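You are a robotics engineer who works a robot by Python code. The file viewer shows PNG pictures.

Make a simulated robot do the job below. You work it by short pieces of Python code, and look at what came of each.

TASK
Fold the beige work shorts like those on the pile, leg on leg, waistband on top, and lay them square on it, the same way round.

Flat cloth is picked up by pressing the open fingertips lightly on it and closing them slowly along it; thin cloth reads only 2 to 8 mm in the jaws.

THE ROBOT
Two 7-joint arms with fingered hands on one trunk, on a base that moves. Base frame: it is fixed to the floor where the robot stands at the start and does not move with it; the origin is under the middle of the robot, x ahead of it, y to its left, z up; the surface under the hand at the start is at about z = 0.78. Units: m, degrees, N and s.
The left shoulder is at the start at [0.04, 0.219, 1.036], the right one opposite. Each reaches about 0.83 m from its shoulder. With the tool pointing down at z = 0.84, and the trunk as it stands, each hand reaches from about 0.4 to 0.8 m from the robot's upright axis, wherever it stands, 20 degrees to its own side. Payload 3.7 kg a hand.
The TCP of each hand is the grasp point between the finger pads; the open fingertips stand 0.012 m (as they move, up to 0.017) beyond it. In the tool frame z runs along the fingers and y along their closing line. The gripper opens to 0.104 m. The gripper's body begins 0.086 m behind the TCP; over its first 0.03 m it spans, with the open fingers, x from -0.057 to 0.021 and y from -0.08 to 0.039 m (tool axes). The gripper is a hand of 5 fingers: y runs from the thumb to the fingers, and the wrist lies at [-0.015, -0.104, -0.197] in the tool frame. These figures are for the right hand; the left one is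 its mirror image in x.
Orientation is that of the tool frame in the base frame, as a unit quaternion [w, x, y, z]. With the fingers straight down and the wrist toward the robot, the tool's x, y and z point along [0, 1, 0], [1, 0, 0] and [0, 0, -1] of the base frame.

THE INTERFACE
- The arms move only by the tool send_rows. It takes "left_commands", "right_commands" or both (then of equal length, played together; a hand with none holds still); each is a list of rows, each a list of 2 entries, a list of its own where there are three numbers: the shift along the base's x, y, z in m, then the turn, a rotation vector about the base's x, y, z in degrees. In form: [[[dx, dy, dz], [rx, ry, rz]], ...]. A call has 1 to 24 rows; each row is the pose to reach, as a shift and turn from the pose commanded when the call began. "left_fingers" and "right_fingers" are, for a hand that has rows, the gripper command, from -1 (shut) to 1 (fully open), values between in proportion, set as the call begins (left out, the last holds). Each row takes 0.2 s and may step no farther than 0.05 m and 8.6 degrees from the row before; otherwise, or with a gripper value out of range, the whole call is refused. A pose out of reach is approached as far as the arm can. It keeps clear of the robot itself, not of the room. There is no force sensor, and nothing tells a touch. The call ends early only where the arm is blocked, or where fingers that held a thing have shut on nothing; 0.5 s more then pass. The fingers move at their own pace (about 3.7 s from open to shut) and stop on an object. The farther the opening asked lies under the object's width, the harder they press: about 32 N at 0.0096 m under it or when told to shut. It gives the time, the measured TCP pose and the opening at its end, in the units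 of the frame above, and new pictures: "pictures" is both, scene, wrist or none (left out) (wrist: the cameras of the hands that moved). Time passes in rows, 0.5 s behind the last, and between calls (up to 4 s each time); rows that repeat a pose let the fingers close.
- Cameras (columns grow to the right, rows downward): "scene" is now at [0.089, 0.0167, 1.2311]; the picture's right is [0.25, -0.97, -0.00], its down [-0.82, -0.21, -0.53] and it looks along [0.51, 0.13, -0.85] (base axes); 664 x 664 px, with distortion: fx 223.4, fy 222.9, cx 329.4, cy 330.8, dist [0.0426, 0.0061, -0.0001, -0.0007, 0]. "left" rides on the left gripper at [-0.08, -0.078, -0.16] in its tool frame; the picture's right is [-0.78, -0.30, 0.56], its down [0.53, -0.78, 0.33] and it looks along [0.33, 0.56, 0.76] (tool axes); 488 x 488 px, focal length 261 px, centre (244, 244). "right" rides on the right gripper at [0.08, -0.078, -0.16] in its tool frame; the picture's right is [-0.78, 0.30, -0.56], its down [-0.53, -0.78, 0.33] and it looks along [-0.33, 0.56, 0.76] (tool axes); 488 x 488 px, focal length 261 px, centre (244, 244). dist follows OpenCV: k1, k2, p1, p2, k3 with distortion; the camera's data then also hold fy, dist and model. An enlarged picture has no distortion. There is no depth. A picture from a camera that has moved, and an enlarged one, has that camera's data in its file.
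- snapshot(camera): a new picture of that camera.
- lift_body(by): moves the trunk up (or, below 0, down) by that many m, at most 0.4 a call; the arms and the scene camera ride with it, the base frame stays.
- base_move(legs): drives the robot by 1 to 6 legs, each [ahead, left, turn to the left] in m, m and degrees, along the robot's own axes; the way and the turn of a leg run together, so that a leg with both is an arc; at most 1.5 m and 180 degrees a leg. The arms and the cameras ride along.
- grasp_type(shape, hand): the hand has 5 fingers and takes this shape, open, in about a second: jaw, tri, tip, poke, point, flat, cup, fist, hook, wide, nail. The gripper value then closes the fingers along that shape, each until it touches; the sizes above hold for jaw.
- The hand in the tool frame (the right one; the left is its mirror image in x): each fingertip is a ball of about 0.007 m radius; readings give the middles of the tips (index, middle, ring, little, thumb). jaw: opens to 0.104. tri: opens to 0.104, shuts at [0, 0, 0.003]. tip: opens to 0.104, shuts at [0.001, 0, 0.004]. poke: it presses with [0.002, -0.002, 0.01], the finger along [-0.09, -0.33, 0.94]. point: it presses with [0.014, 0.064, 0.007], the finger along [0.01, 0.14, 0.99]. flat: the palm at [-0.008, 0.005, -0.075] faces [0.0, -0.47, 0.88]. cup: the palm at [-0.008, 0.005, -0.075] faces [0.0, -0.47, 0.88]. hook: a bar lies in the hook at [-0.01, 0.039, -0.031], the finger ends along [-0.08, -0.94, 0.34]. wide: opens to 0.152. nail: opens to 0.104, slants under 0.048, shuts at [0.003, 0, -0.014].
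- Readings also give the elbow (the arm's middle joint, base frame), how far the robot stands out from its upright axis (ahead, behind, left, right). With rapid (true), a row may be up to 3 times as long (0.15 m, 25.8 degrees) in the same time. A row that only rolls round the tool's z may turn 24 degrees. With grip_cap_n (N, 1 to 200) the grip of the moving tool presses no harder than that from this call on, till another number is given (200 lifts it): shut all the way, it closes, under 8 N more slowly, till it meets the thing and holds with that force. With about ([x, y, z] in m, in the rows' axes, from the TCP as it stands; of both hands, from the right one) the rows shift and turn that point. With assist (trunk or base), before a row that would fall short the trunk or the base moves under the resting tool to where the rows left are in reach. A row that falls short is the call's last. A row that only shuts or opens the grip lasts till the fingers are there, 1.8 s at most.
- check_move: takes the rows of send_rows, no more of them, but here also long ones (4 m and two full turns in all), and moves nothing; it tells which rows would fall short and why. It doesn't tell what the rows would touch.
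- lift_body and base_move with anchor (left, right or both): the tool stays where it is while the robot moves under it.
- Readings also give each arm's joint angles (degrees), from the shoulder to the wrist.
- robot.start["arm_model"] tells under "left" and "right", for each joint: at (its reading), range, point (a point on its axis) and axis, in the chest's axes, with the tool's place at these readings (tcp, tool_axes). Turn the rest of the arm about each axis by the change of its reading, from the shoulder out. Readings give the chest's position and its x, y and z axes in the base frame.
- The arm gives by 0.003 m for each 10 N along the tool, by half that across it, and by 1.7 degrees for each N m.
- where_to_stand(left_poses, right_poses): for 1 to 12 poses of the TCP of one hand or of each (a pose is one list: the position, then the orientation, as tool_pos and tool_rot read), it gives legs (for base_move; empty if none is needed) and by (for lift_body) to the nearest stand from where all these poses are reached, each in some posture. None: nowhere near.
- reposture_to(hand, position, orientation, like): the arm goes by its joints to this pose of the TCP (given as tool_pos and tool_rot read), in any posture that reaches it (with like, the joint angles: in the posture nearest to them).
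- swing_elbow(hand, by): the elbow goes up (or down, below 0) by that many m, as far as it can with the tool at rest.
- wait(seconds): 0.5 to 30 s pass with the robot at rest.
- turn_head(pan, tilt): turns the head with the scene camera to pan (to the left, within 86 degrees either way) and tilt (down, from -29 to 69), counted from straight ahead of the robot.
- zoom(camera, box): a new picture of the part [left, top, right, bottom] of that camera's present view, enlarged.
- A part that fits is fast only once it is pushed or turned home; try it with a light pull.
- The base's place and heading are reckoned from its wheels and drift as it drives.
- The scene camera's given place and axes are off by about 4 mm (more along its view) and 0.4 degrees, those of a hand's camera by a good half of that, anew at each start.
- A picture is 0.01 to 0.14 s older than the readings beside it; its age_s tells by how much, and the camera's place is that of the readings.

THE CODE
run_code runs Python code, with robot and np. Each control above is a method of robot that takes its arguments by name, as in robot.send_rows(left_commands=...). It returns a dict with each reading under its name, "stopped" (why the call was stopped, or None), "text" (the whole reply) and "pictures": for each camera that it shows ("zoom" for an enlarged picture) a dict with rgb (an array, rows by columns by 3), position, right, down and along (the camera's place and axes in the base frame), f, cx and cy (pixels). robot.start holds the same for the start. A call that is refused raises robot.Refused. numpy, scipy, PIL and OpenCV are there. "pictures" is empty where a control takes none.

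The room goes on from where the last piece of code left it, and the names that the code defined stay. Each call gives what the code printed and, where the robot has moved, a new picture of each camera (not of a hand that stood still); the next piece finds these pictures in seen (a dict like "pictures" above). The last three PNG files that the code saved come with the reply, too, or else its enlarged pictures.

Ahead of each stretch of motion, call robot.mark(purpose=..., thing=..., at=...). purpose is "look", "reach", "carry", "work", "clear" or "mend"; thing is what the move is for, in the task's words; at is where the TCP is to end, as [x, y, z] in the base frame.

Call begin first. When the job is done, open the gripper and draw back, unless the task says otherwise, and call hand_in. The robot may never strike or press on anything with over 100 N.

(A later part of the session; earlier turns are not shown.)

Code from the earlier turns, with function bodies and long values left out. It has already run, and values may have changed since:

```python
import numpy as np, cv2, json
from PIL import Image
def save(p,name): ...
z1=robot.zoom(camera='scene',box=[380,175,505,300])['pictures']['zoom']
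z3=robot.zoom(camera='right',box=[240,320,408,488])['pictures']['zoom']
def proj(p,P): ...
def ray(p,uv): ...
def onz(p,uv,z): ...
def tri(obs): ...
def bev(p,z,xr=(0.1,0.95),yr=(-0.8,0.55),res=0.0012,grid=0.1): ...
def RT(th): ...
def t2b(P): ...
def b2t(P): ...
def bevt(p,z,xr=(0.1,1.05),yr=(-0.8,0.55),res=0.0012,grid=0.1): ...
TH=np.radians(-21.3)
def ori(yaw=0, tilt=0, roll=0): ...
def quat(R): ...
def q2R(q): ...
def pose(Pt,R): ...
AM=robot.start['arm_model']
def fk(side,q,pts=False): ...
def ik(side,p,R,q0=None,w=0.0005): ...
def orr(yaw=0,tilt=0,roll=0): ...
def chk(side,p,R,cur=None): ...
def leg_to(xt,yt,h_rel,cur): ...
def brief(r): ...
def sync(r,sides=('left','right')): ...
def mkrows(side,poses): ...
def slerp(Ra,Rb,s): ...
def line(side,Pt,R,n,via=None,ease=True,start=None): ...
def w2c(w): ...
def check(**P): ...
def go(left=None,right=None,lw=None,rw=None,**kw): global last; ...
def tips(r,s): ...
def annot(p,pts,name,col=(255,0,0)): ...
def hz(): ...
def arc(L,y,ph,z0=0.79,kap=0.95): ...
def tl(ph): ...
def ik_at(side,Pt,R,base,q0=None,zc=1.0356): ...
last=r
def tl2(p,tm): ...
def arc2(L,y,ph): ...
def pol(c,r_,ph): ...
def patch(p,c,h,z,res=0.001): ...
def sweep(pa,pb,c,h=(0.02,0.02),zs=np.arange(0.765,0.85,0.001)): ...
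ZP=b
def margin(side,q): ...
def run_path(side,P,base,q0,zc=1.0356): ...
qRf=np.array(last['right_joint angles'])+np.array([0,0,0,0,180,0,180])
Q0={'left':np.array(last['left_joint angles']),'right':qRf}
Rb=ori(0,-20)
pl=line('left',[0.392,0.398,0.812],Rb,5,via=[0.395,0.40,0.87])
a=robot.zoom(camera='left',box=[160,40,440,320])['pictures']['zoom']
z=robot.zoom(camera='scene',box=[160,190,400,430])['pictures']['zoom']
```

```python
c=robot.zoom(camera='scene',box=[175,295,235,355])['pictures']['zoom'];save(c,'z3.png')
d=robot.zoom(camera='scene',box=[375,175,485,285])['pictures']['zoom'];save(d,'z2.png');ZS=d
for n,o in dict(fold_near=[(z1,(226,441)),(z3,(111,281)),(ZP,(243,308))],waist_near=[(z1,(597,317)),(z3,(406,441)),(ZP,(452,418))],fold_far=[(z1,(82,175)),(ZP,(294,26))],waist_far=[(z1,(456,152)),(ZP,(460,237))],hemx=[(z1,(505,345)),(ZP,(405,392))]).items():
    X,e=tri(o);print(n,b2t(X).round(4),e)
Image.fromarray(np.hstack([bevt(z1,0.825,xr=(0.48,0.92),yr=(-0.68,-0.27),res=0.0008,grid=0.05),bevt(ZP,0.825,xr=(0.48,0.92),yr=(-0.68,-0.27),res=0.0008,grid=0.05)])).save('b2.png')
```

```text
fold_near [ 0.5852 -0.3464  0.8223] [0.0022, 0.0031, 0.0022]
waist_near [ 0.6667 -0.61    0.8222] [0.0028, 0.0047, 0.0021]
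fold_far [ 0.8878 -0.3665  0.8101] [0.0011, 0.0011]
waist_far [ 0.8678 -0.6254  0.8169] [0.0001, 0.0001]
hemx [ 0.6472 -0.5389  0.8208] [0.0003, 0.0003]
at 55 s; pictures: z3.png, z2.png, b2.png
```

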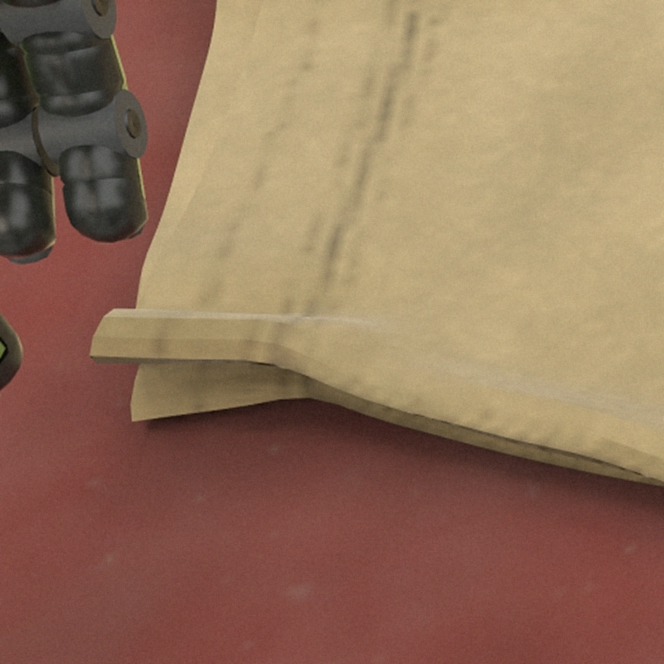

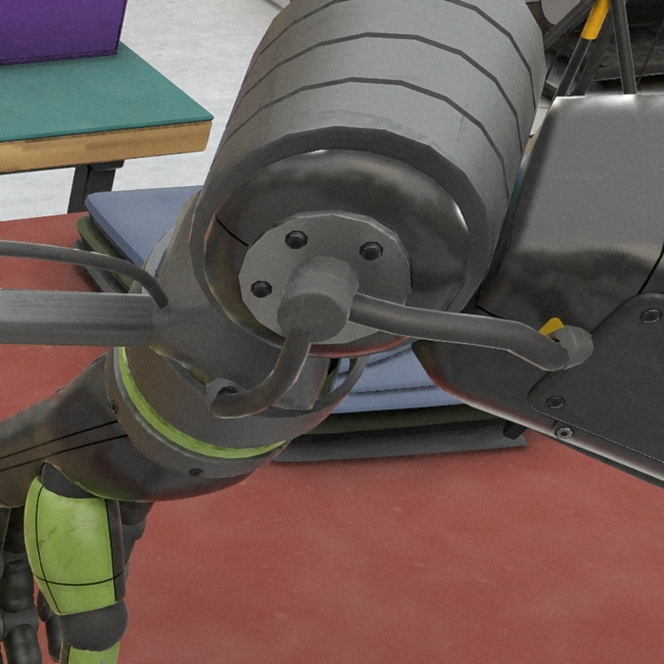

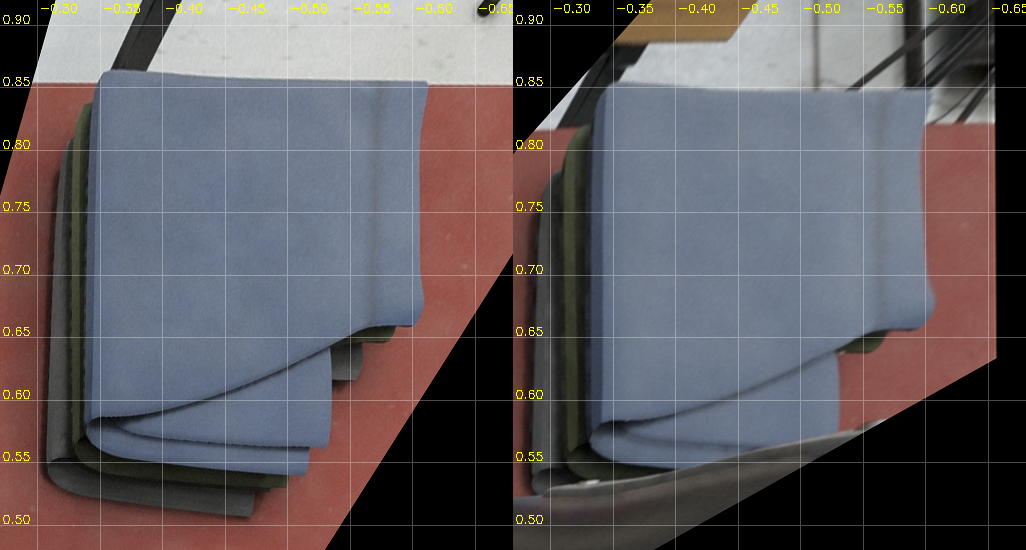

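```python
def basepose(r):
    x,y,h=r['robot x, y, heading'];p=b2t([x,y,0]);return (p[0],p[1],h-np.degrees(TH))
Pt=[0.33,0.03,0.97];Rr=ori(50)
q,e,a=ik_at('right',Pt,Rr,basepose(last),qRf);print(q.round(1),e,a)
robot.mark(purpose="reach",thing="waistband of the beige work shorts",at=[float(a) for a in t2b([0.53,0.41,0.795])])
r=robot.reposture_to(hand='right',position=[float(a) for a in t2b(Pt)],orientation=[float(a) for a in quat(Rr)],like=[float(a) for a in q]);last=r;brief(r)
lg=leg_to(0.0,0.17,9,last);print(lg)
r=robot.base_move(legs=[lg]);last=r;brief(r);sync(last)
S4=r['pictures']['scene']
Image.fromarray(bevt(S4,0.787,xr=(0.15,1.0),yr=(-0.7,0.6))).save('b1.png')
```

```text
[ 88.2  44.8 -62.7  94.7  91.2 -79.   -0.4] 1.2510558910555103e-06 0.0006357368678954609
t 60.2 stopped None
left [0.3053 0.3967 0.8892] w 0.0448 q [90.2, 48.3, -76.4, 100.3, 78.9, -92.6, 50.5] elb [0.083 0.625 1.043]
right [0.3302 0.0299 0.9698] w 0.0445 q [89.1, 45.5, -63.8, 96.0, 91.6, -78.4, 0.6] elb [ 0.089 -0.251  1.042]
base [-0.185  0.184  0.   ] -0.3 chest z 1.0364 [0.58, 0.41, 0.52, 0.51]
[0.18399397549794472, -0.027660934959879646, 9.3]
t 62.5 stopped None
left [0.45   0.4599 0.8897] w 0.0448 q [90.3, 48.2, -76.4, 100.1, 79.1, -92.8, 50.4] elb [0.194 0.65  1.043]
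right [0.5328 0.1022 0.9695] w 0.0445 q [89.1, 45.5, -63.8, 96.0, 91.6, -78.5, 0.6] elb [ 0.34  -0.213  1.042]
base [0.001 0.172 0.   ] 9.0 chest z 1.0363 [0.58, 0.41, 0.52, 0.51]
at 62 s; pictures: scene, right, left, b1.png
```

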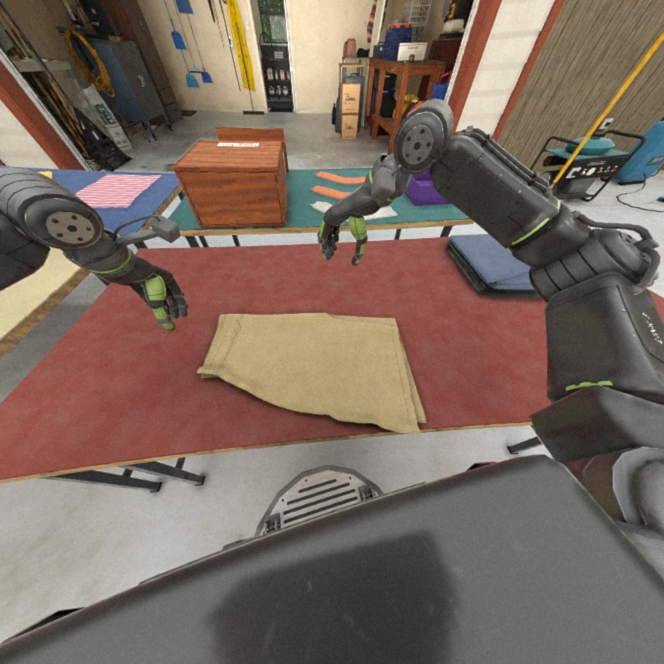

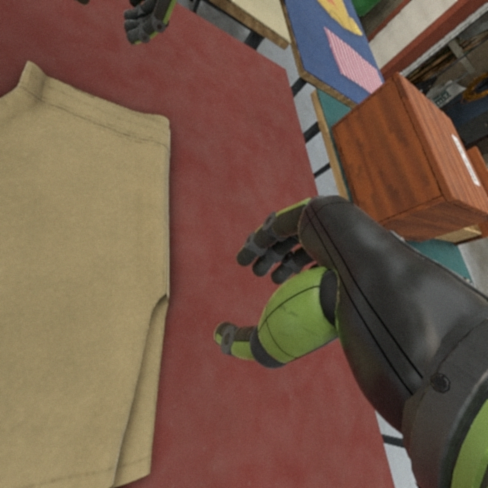

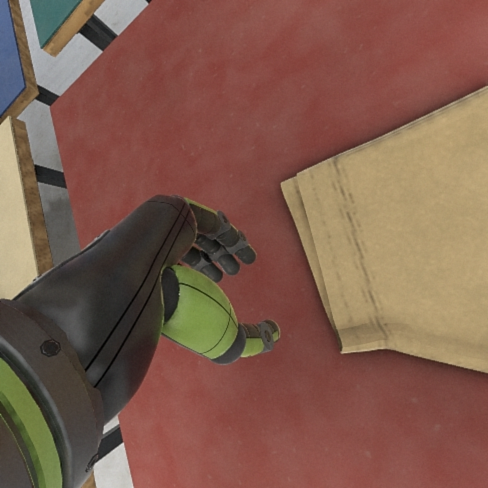

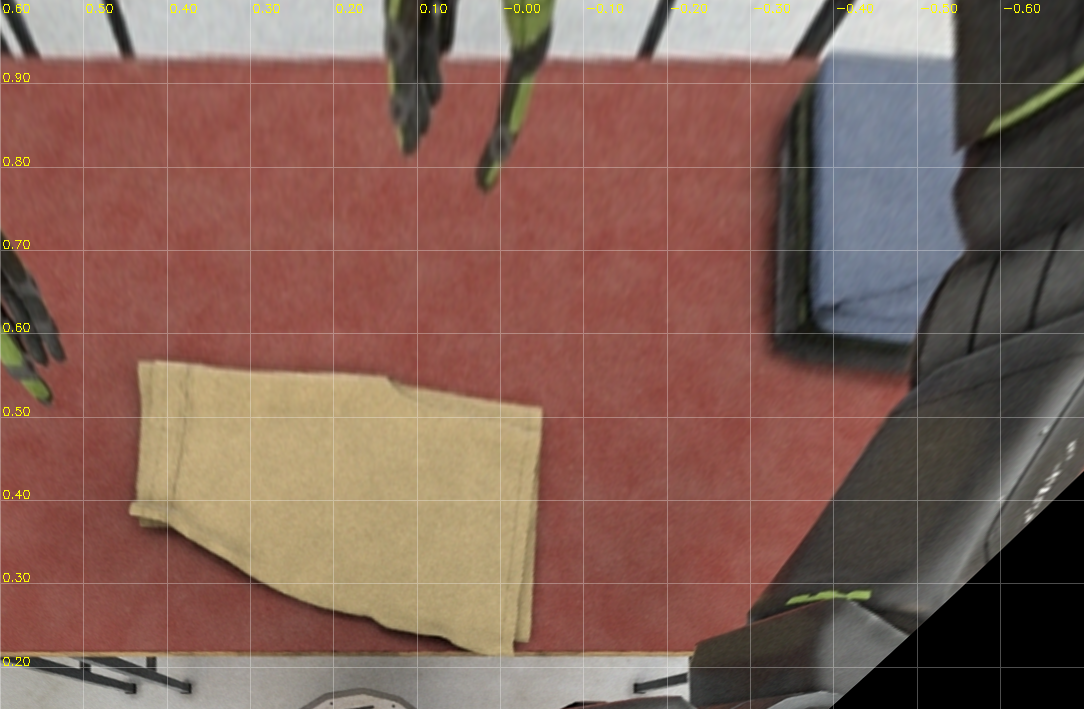

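```python
L8=seen['left'];R8=seen['right']
Image.fromarray(np.hstack([bevt(L8,0.789,xr=(0.3,0.62),yr=(0.25,0.52),res=0.0005,grid=0.05),bevt(R8,0.789,xr=(0.3,0.62),yr=(0.25,0.52),res=0.0005,grid=0.05)])).save('b2.png')
Image.fromarray(bevt(R8,0.789,xr=(0.2,0.65),yr=(-0.1,0.5),res=0.0007,grid=0.05)).save('b3.png')
bp=basepose(last)
for s,x,sg in (('left',0.385,-1),('right',0.53,1)):
    P=[([x,0.41,0.85],ori(sg*80*k)) for k in (0.6,)]+[([x-0.03*(ph/180),0.155+0.255*np.cos(np.radians(ph))*(1 if ph<90 else 0.9),0.79+0.24*np.sin(np.radians(ph))],ori(sg*80)) for ph in (0,45,90,135,172)]
    for o in run_path(s,P,bp,last[s+'_joint angles']): print(s,o[0].round(0),round(o[1],3),round(o[2],1),round(o[3]))
```

```text
left [ 76.  64. -72. 121.  89. -61.  -2.] 0.0 0.0 23
left [ 67.  58. -70. 106. 105. -67. -47.] 0.0 0.0 38
left [ 89.  47. -65. 108. 113. -79. -24.] 0.0 0.0 36
left [103.  17. -69.  98. 109. -75.  -3.] 0.0 0.0 40
left [101.  -8. -79.  85.  96. -64.   6.] 0.0 0.0 15
left [ 89. -18. -92.  77.  84. -52.   8.] 0.0 0.0 5
right [ 85.  -3. -79.  65.  63. -65.  30.] 0.0 0.0 20
right [ 76.  -5. -71.  50.  79. -61. -22.] 0.0 0.0 18
right [ 89.   7. -64.  66.  87. -78. -13.] 0.0 0.0 30
right [ 91.  31. -54.  82.  98. -91. -17.] 0.0 0.0 24
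right [ 78.  56. -50.  92. 106. -90. -33.] 0.0 0.0 25
right [ 59.  68. -53.  94. 108. -75. -52.] 0.0 0.0 40
at 62 s; pictures: b2.png, b3.png
```

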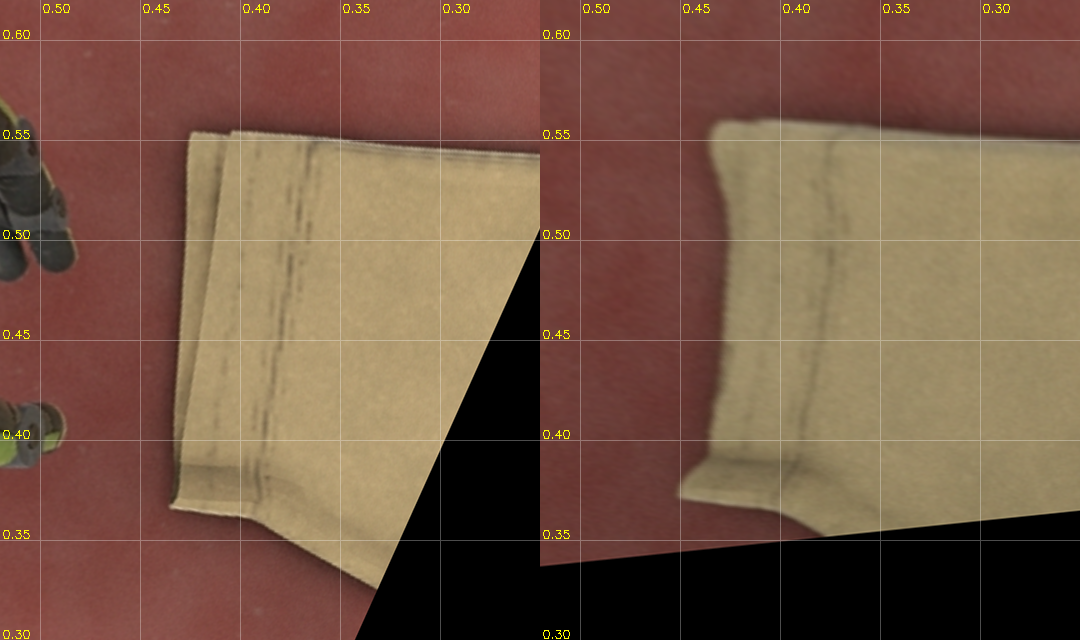

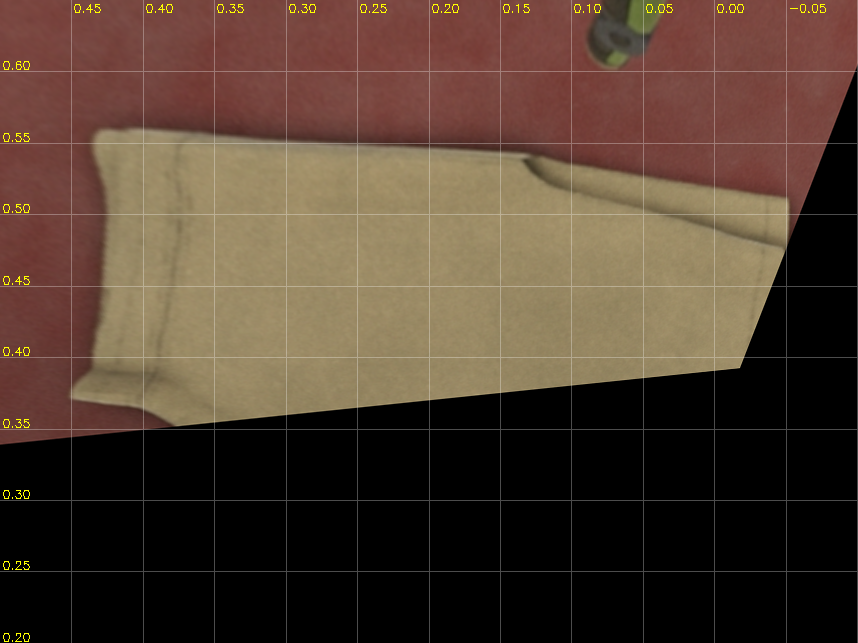

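```python
robot.mark(purpose="mend",thing="upper leg of the beige work shorts, 3.5 cm off the lower leg",at=[float(a) for a in t2b([0.475,0.03,0.794])])
Rg=ori(-12,3)
pr=line('right',[0.475,0.03,0.806],Rg,12,via=[0.48,0.04,0.91])
print(check(right=pr))
r=go(right=pr,pictures='both')
R9=r['pictures']['right']
zr=robot.zoom(camera='right',box=[130,170,330,370])['pictures']['zoom'];save(zr,'z1.png')
print(tips(last,'right').round(4))
Image.fromarray(bevt(R9,0.789,xr=(0.38,0.6),yr=(-0.08,0.2),res=0.0004,grid=0.05)).save('b3.png')
```

```text
every row is in reach
right fingertips at the last pose, as now bent (base frame): [[0.481, -0.156, 0.804], [0.472, -0.17, 0.804], [0.463, -0.185, 0.808], [0.457, -0.197, 0.82], [0.428, -0.128, 0.802]]
t 65.2 stopped None
  right [0.4753 0.0295 0.8062] err mm [ 0.3 -0.5  0.2] deg [-0.2 -0.3 -0.2] w 0.0445 q [71.8, 53.4, -77.8, 129.6, 39.5, -97.5, 91.3]
     tips [[0.0065, 0.0287, 0.0044], [-0.0108, 0.0285, 0.0039], [-0.0281, 0.0302, 0.0005], [-0.0424, 0.0325, -0.0117], [-0.0002, -0.0318, 0.0022]]
[[ 0.5049  0.0297  0.8035]
 [ 0.501   0.0128  0.804 ]
 [ 0.4988 -0.0044  0.8075]
 [ 0.4973 -0.0187  0.8198]
 [ 0.4443  0.036   0.8022]]
at 65 s; pictures: scene, right, z1.png, b3.png
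```

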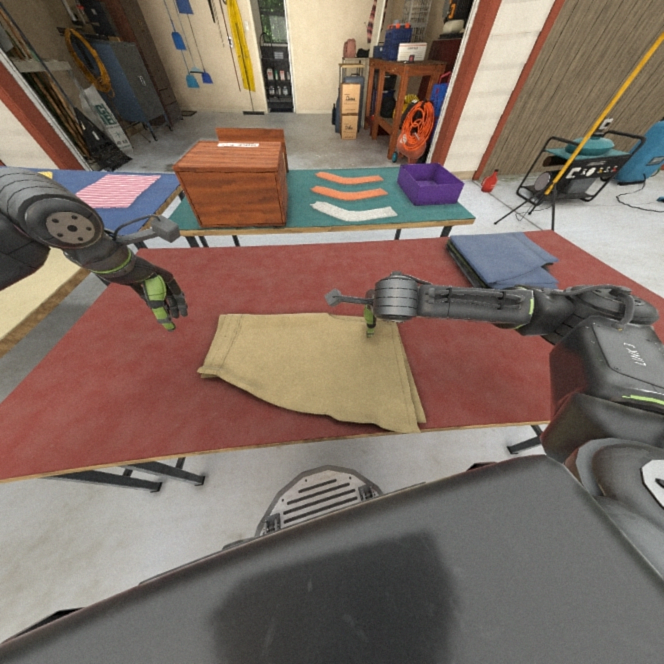

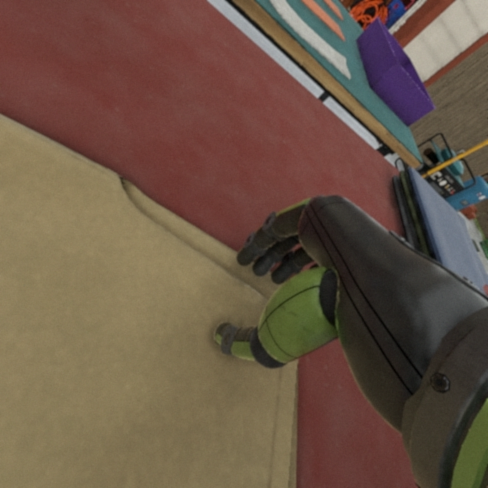

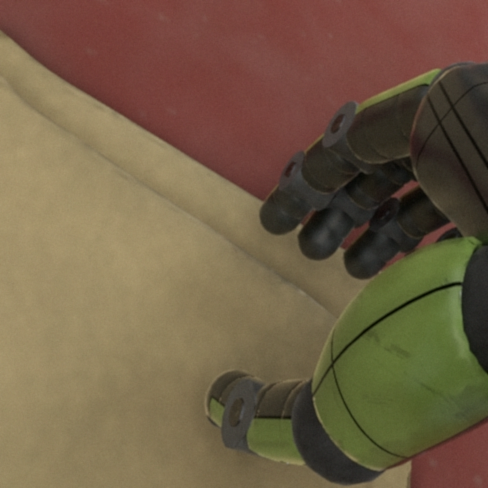

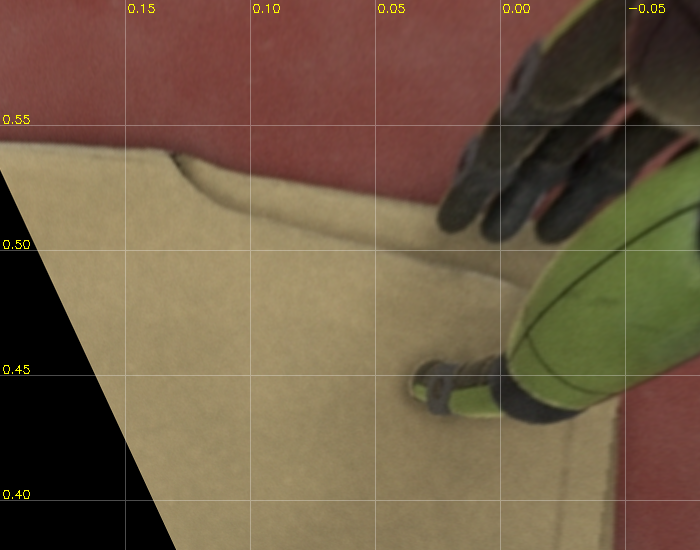

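```python
r=go(right=line('right',[0.475,0.03,0.7925],Rg,3))
print(tips(last,'right').round(4))
pr=line('right',[0.475-0.019,0.034,0.7925],Rg,8,ease=False);pr+=[pr[-1]]*2
r=go(right=pr,rw=0,pictures='wrist')
zr=robot.zoom(camera='right',box=[130,170,330,370])['pictures']['zoom'];save(zr,'z1.png')
```

```text
t 66.3 stopped None
  right [0.4752 0.0306 0.7953] err mm [0.2 0.6 2.8] deg [-0.1 -0.2 -0.1] w 0.0445 q [70.4, 53.2, -78.5, 129.1, 37.8, -96.3, 91.5]
     tips [[0.0065, 0.0287, 0.0044], [-0.0108, 0.0285, 0.0039], [-0.0281, 0.0302, 0.0005], [-0.0424, 0.0325, -0.0117], [-0.0013, -0.0308, 0.003]]
[[ 0.5049  0.0309  0.7925]
 [ 0.501   0.0141  0.793 ]
 [ 0.4989 -0.0032  0.7965]
 [ 0.4974 -0.0175  0.8088]
 [ 0.4451  0.0358  0.7906]]
t 68.8 stopped None
  right [0.4567 0.0338 0.7949] err mm [ 0.7 -0.2  2.4] deg [-0.  -0.3 -0.1] w 0.0 q [69.5, 53.1, -78.6, 132.7, 37.2, -99.1, 94.0]
     tips [[0.0063, 0.0028, 0.0042], [-0.0118, 0.0024, 0.0039], [-0.0289, -0.0006, 0.0012], [-0.0422, 0.0015, -0.0118], [-0.0001, -0.011, 0.0034]]
at 69 s; pictures: scene, right, z1.png
```

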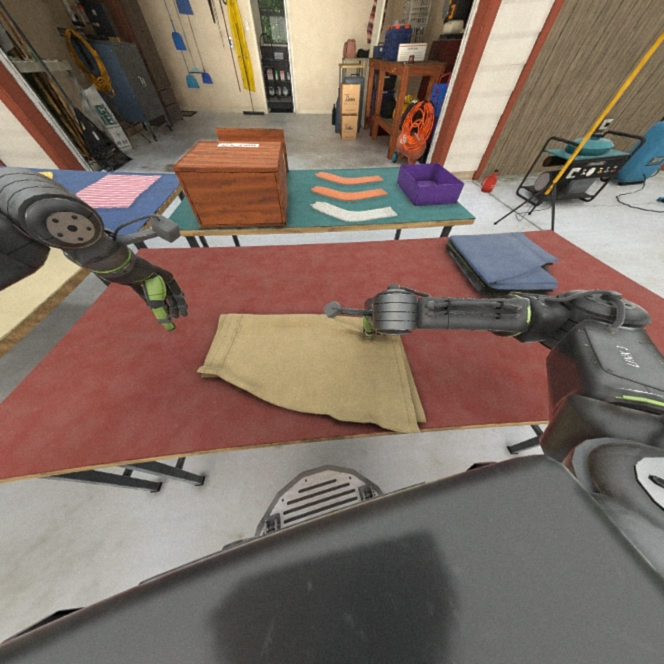

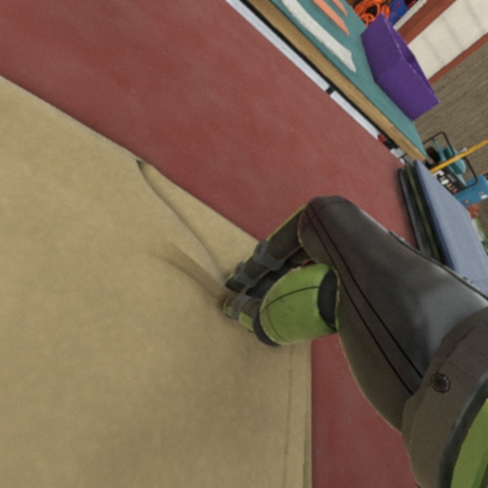

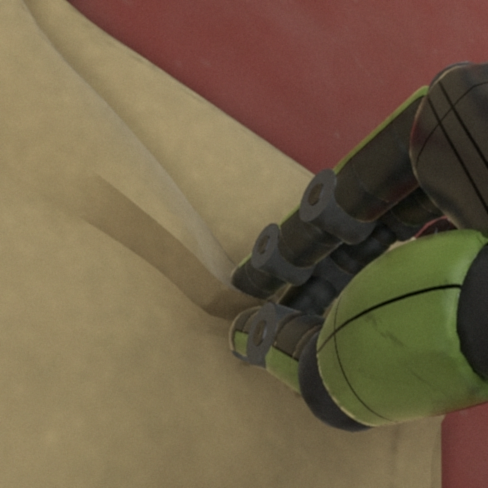

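```python
pr=line('right',[0.459,0.033,0.805],Rg,2,ease=False);pr+=line('right',[0.484,0.025,0.805],Rg,5,start=pr[-1])
r=go(right=pr,pictures='both')
z=robot.zoom(camera='scene',box=[190,240,450,500])['pictures']['zoom'];save(z,'z.png')
Image.fromarray(bevt(z,0.787,xr=(0.18,0.68),yr=(-0.15,0.55),res=0.0007,grid=0.05)).save('b1.png')
```

```text
t 70.6 stopped None
  right [0.4842 0.0244 0.8055] err mm [ 0.2 -0.6  0.5] deg [-0.  -0.1 -0.1] w 0.0 q [71.8, 54.2, -77.6, 127.9, 39.8, -95.4, 89.6]
     tips [[0.0063, 0.0028, 0.0042], [-0.0118, 0.0024, 0.0039], [-0.028, -0.0016, 0.0012], [-0.0422, 0.0015, -0.0118], [0.0006, -0.0098, 0.003]]
at 71 s; pictures: scene, right, z.png, b1.png
```

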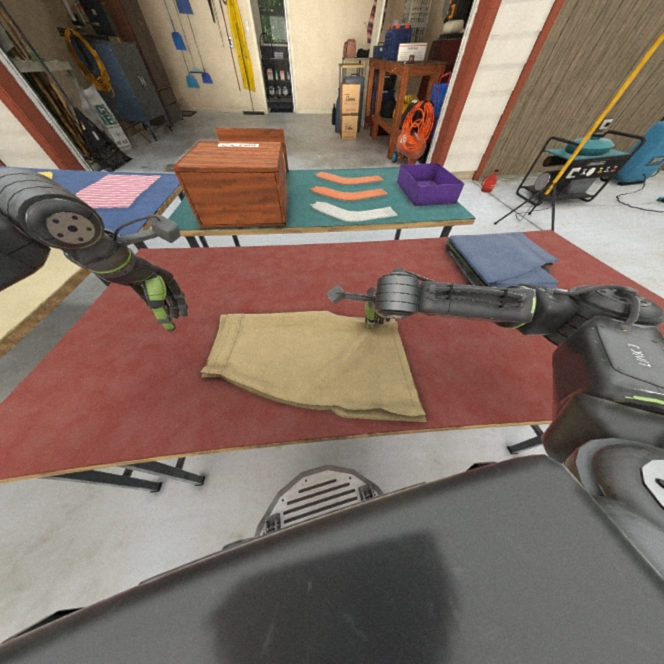

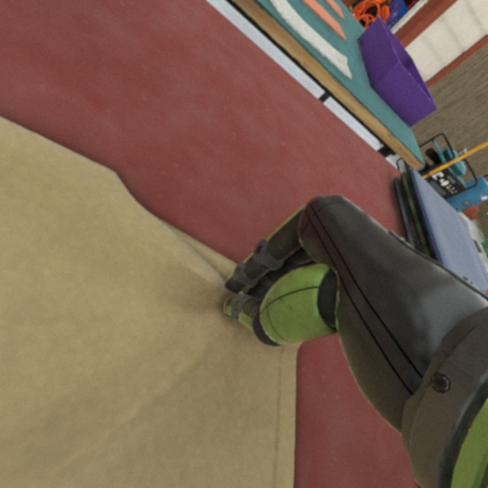

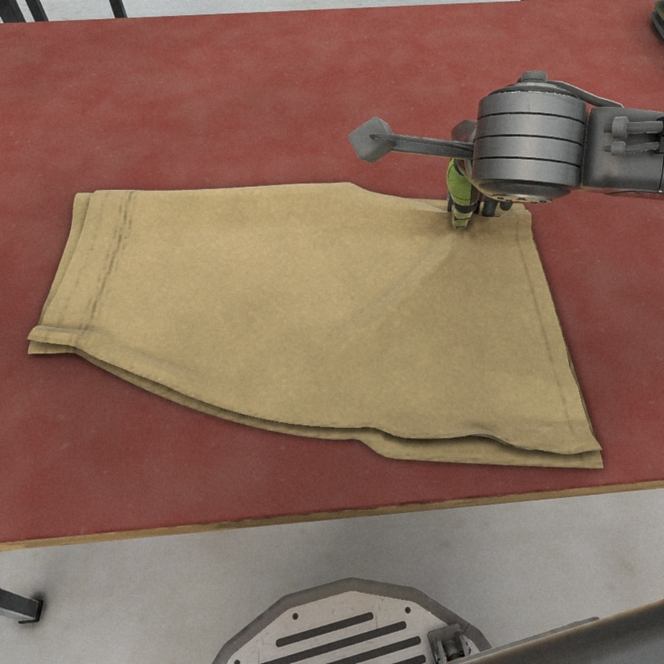

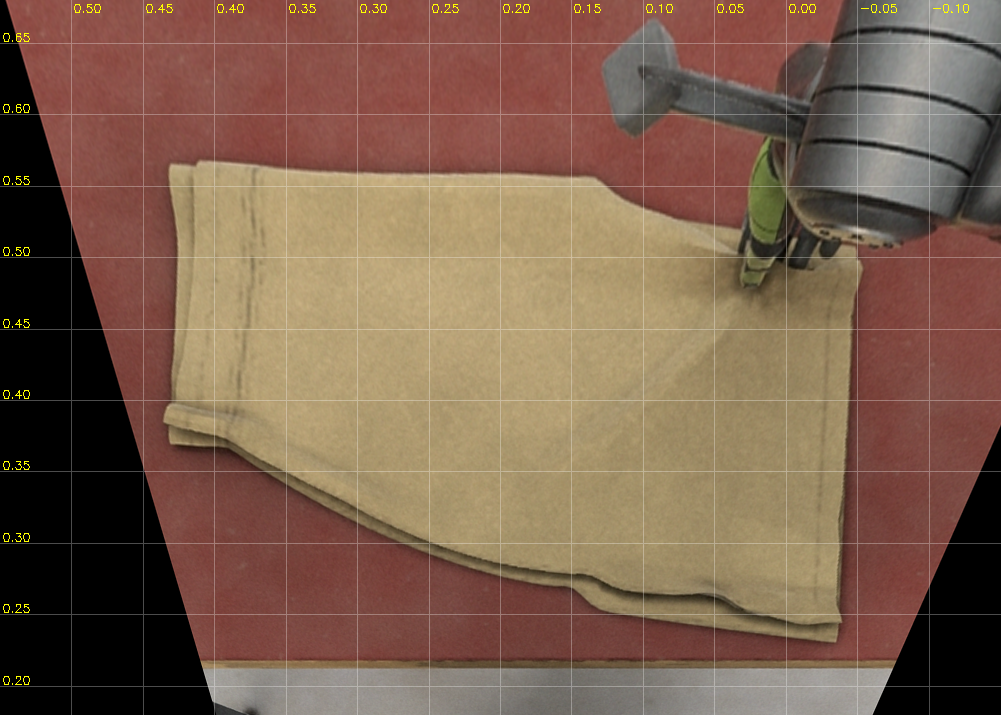

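```python
pr=line('right',[0.50,0.021,0.803],Rg,7,ease=False)
pr+=line('right',[0.525,0.10,0.90],ori(20),6,start=pr[-1],via=[0.515,0.018,0.87])
r=go(right=pr,rw=0.052,pictures='both')
z=robot.zoom(camera='scene',box=[190,240,450,500])['pictures']['zoom'];save(z,'z.png')
Image.fromarray(bevt(z,0.787,xr=(0.18,0.68),yr=(-0.15,0.55),res=0.0007,grid=0.05)).save('b1.png')
```

```text
t 73.8 stopped None
  right [0.525  0.0993 0.9005] err mm [-0.  -0.7  0.5] deg [-0.2 -0.1 -0.2] w 0.0518 q [84.2, 46.3, -70.6, 112.7, 62.2, -83.3, 52.6]
     tips [[0.006, 0.0328, 0.0039], [-0.0106, 0.0333, 0.0039], [-0.0276, 0.0334, -0.0002], [-0.0422, 0.0357, -0.0119], [-0.0005, -0.0343, 0.0036]]
at 74 s; pictures: scene, right, z.png, b1.png
```

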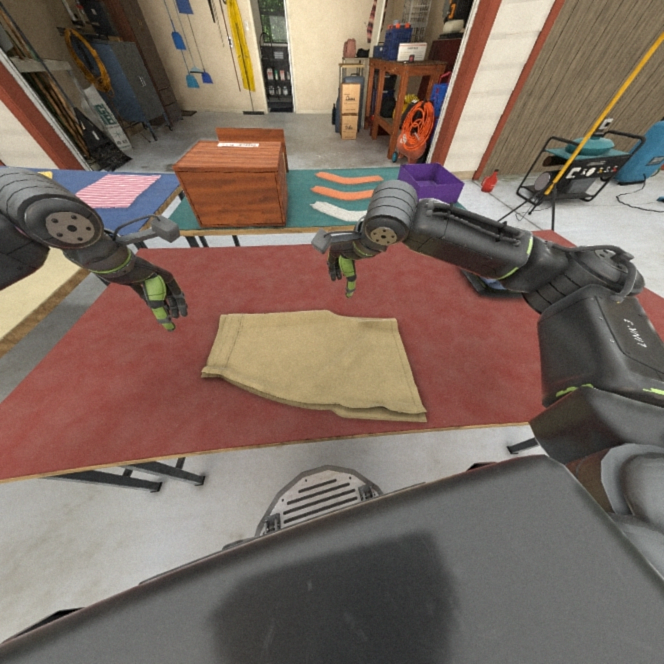

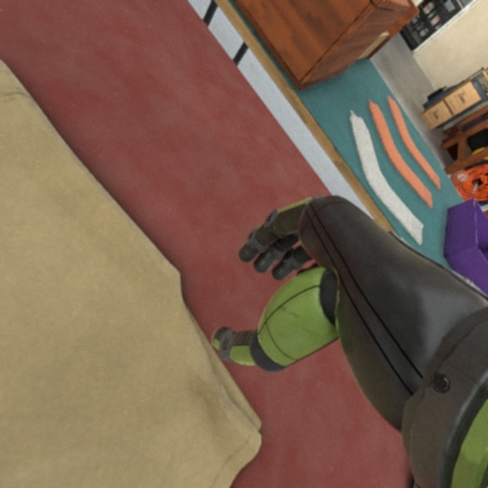

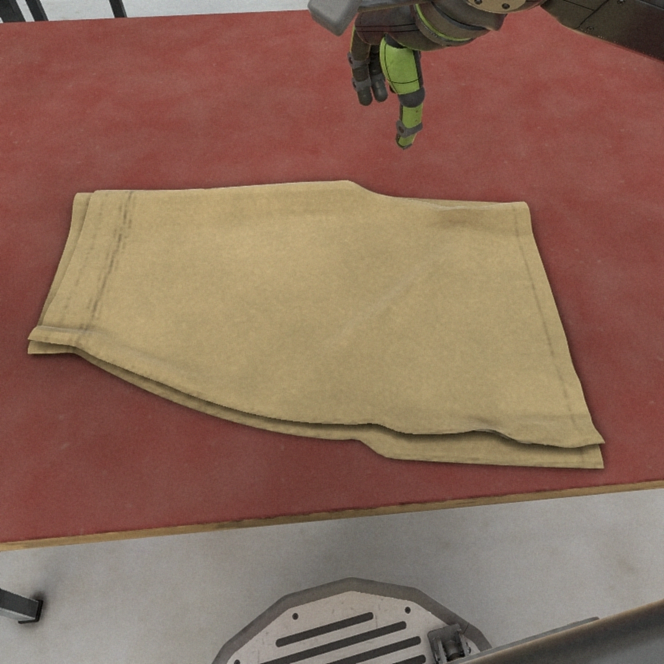

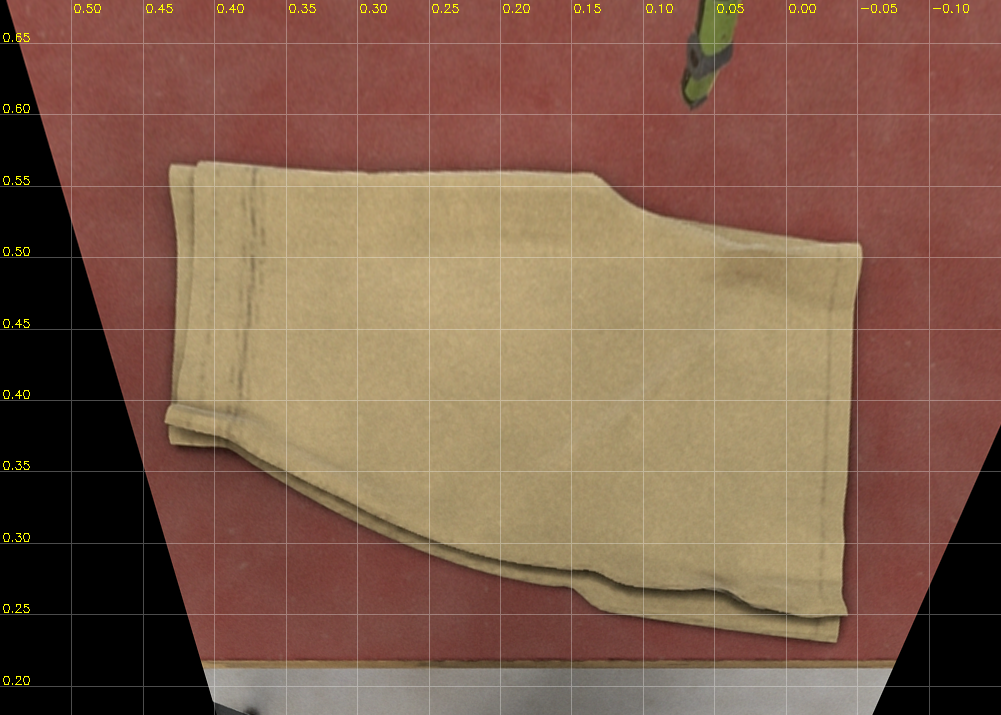

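```python
RgL=ori(-80,7);RgR=ori(80,-5.5)
robot.mark(purpose="reach",thing="waistband of the beige work shorts",at=[float(a) for a in t2b([0.526,0.401,0.793])])
pl=line('left',[0.383,0.411,0.815],RgL,15,via=[0.40,0.45,0.88])
pr=line('right',[0.524,0.401,0.815],RgR,15,via=[0.535,0.33,0.91])
print(check(left=pl,right=pr))
```

```text
every row is in reach
left fingertips at the last pose, as now bent (base frame): [[0.495, 0.215, 0.815], [0.511, 0.213, 0.815], [0.527, 0.209, 0.818], [0.543, 0.205, 0.831], [0.512, 0.273, 0.808]]
right fingertips at the last pose, as now bent (base frame): [[0.646, 0.214, 0.808], [0.66, 0.205, 0.808], [0.674, 0.198, 0.812], [0.689, 0.191, 0.824], [0.616, 0.154, 0.815]]
at 74 s; pictures: scene
```

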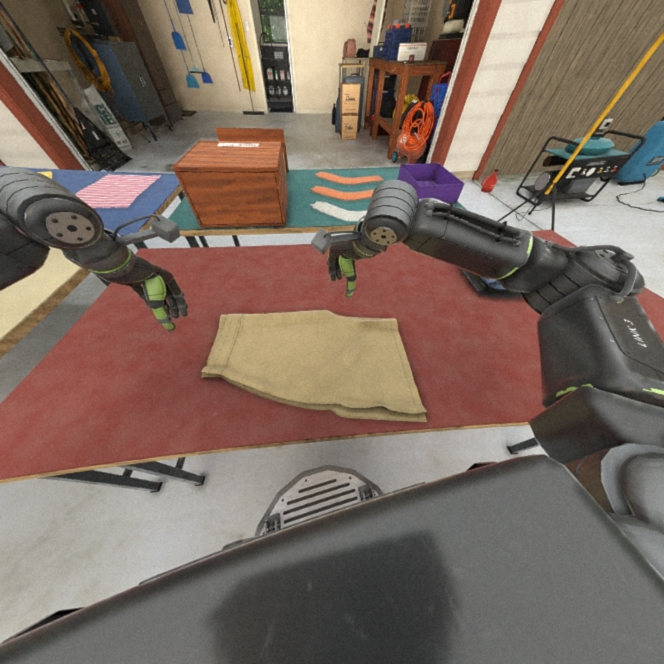

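```python
r=go(left=pl,right=pr,lw=0.05,pictures='both')
L10=r['pictures']['left'];R10=r['pictures']['right']
print(tips(last,'left').round(4));print(tips(last,'right').round(4))
zl,zr=hz()
Image.fromarray(np.hstack([bevt(L10,0.787,xr=(0.3,0.62),yr=(0.28,0.52),res=0.0005,grid=0.05),bevt(R10,0.787,xr=(0.3,0.62),yr=(0.28,0.52),res=0.0005,grid=0.05)])).save('b2.png')
```

```text
t 77.8 stopped None
  left [0.3832 0.4113 0.8149] err mm [ 0.2  0.3 -0.1] deg [-0.  -0.1  0.1] w 0.0487 q [66.2, 61.1, -66.4, 106.7, 113.0, -65.8, -51.8]
     tips [[-0.0057, 0.0322, 0.0042], [0.0116, 0.0317, 0.004], [0.0275, 0.0329, -0.0005], [0.043, 0.0348, -0.0119], [-0.0002, -0.0333, 0.0035]]
  right [0.5246 0.4009 0.8144] err mm [ 0.6 -0.1 -0.6] deg [0.1 0.  0.1] w 0.0518 q [83.7, -5.6, -79.6, 49.9, 87.6, -64.0, -18.6]
     tips [[0.006, 0.0328, 0.0039], [-0.0106, 0.0333, 0.0039], [-0.0276, 0.0334, -0.0002], [-0.0422, 0.0357, -0.0119], [-0.0005, -0.0343, 0.0036]]
[[0.3833 0.3783 0.8147]
 [0.4002 0.3819 0.8148]
 [0.416  0.384  0.8195]
 [0.4313 0.3863 0.831 ]
 [0.3772 0.4434 0.8074]]
[[0.5243 0.4338 0.8075]
 [0.5407 0.4314 0.8074]
 [0.5575 0.429  0.8115]
 [0.5725 0.4298 0.8229]
 [0.5191 0.3669 0.814 ]]
at 78 s; pictures: scene, right, left, hz.png, b2.png
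```

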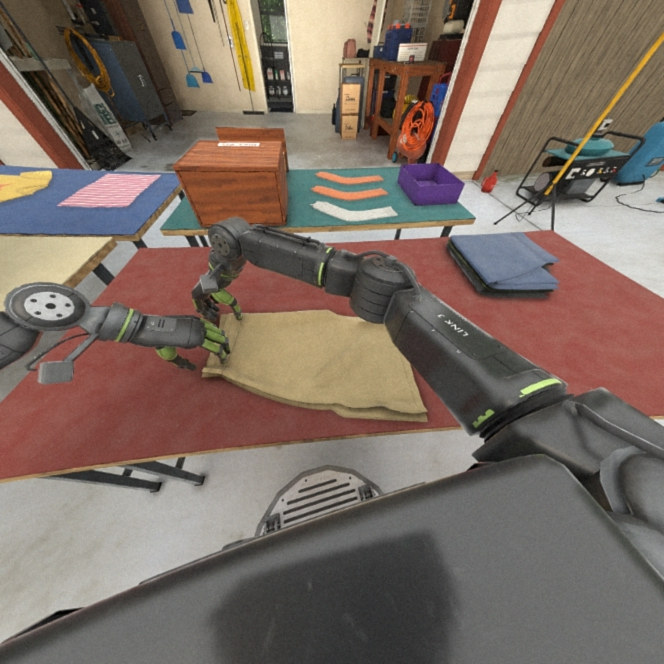

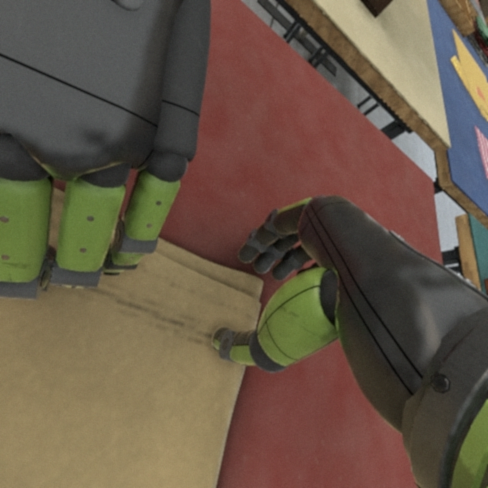

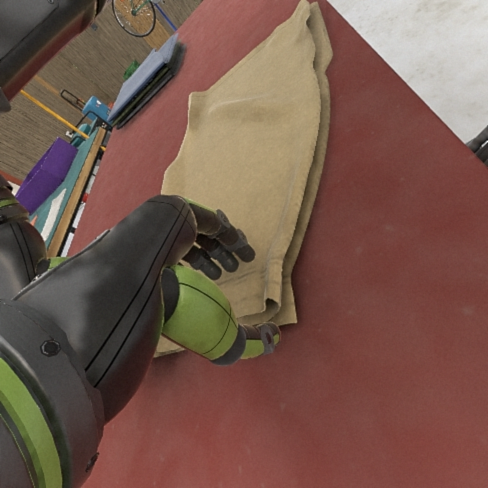

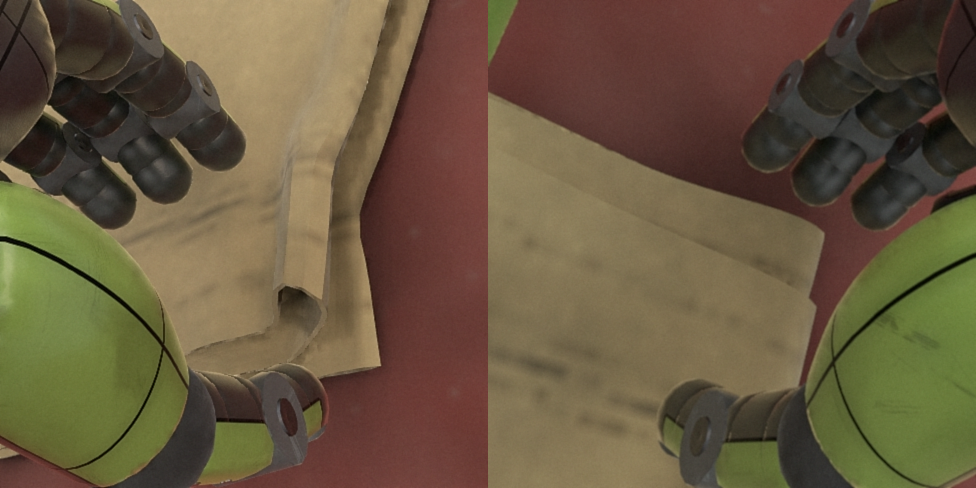

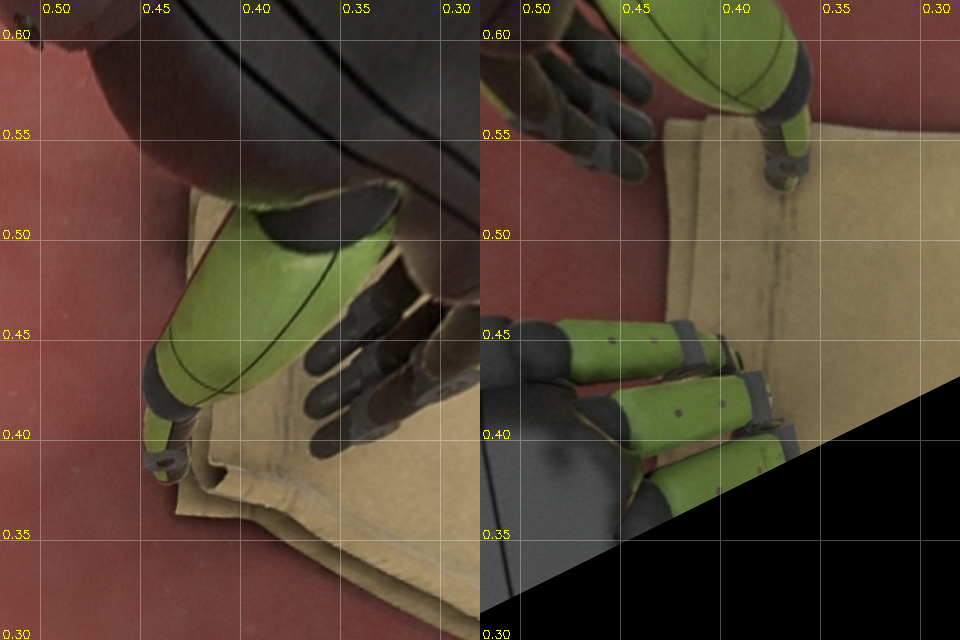

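```python
pl=line('left',[0.383,0.411,0.7905],RgL,4)
pr=line('right',[0.525,0.404,0.790],RgR,4)
r=go(left=pl,right=pr,pictures='wrist')
print(tips(last,'left').round(4));print(tips(last,'right').round(4))
zl,zr=hz()
```

```text
t 79.0 stopped None
  left [0.3832 0.411  0.7935] err mm [ 0.2 -0.   3. ] deg [ 0.2 -0.3  0.2] w 0.0493 q [63.6, 60.7, -67.2, 106.0, 111.5, -63.6, -53.8]
     tips [[-0.0057, 0.0322, 0.0042], [0.0116, 0.0317, 0.004], [0.0275, 0.0329, -0.0005], [0.043, 0.0348, -0.0119], [-0.0002, -0.0333, 0.0035]]
  right [0.5251 0.4038 0.7921] err mm [ 0.1 -0.2  2.1] deg [ 0.3 -0.1  0.1] w 0.0518 q [82.6, -6.3, -83.3, 48.0, 89.7, -60.3, -19.9]
     tips [[0.006, 0.0328, 0.0039], [-0.0106, 0.0333, 0.0039], [-0.0276, 0.0334, -0.0002], [-0.0422, 0.0357, -0.0119], [-0.0005, -0.0343, 0.0036]]
[[0.3833 0.378  0.7932]
 [0.4002 0.3816 0.7934]
 [0.416  0.3837 0.7981]
 [0.4313 0.3859 0.8097]
 [0.3773 0.4431 0.786 ]]
[[0.5248 0.4367 0.7852]
 [0.5412 0.4343 0.7852]
 [0.558  0.4318 0.7893]
 [0.573  0.4326 0.8007]
 [0.5196 0.3698 0.7916]]
at 79 s; pictures: scene, right, left, hz.png
```

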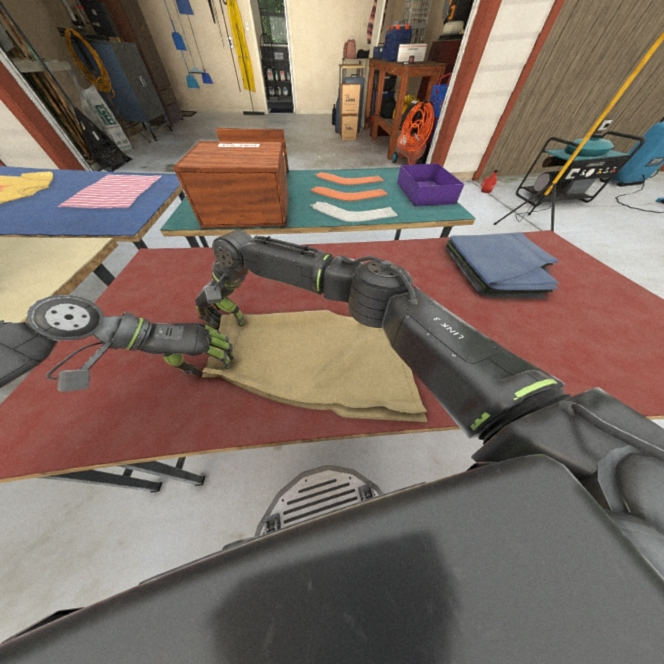

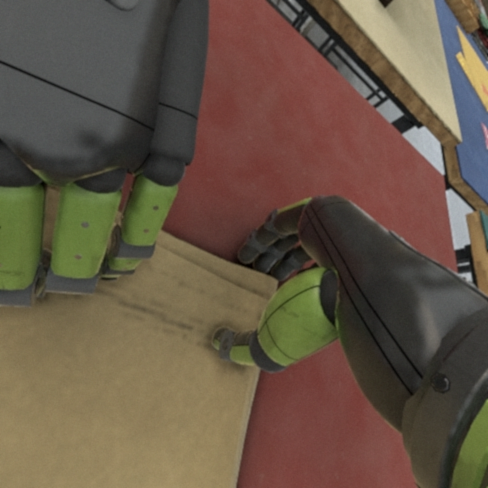

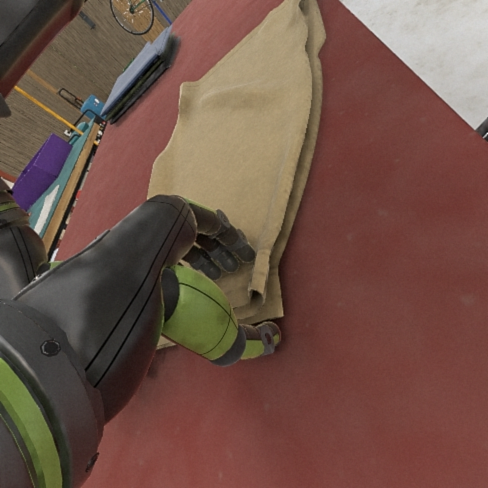

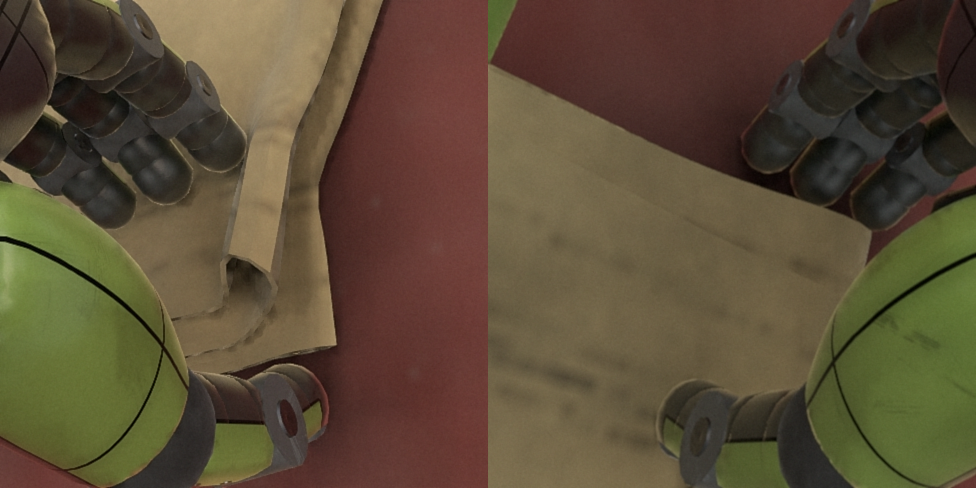

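```python
pl=line('left',[0.383+0.0035,0.411-0.020,0.7905],RgL,9,ease=False);pl+=[pl[-1]]*2
pr=line('right',[0.525-0.0037,0.404-0.021,0.790],RgR,9,ease=False);pr+=[pr[-1]]*2
r=go(left=pl,right=pr,lw=0,rw=0,pictures='wrist')
zl,zr=hz()
```

```text
t 81.6 stopped None
  left [0.3878 0.3899 0.7942] err mm [ 1.3 -1.1  3.7] deg [-0.2 -0.5  0.1] w 0.0 q [63.9, 58.1, -67.6, 106.8, 109.4, -62.3, -50.6]
     tips [[-0.0045, 0.0038, 0.0058], [0.0114, 0.0053, 0.0033], [0.0281, 0.0003, 0.001], [0.0434, 0.002, -0.0116], [0.0032, -0.0138, 0.0036]]
  right [0.5212 0.3844 0.7928] err mm [-0.1  1.4  2.8] deg [ 0.3 -0.2  0.2] w 0.0 q [82.3, -1.5, -83.3, 55.3, 88.7, -60.5, -17.2]
     tips [[0.0052, 0.0059, 0.0045], [-0.011, 0.006, 0.0035], [-0.0274, 0.0006, 0.0011], [-0.0431, 0.0024, -0.012], [0.001, -0.0146, 0.0032]]
at 82 s; pictures: scene, right, left, hz.png
```

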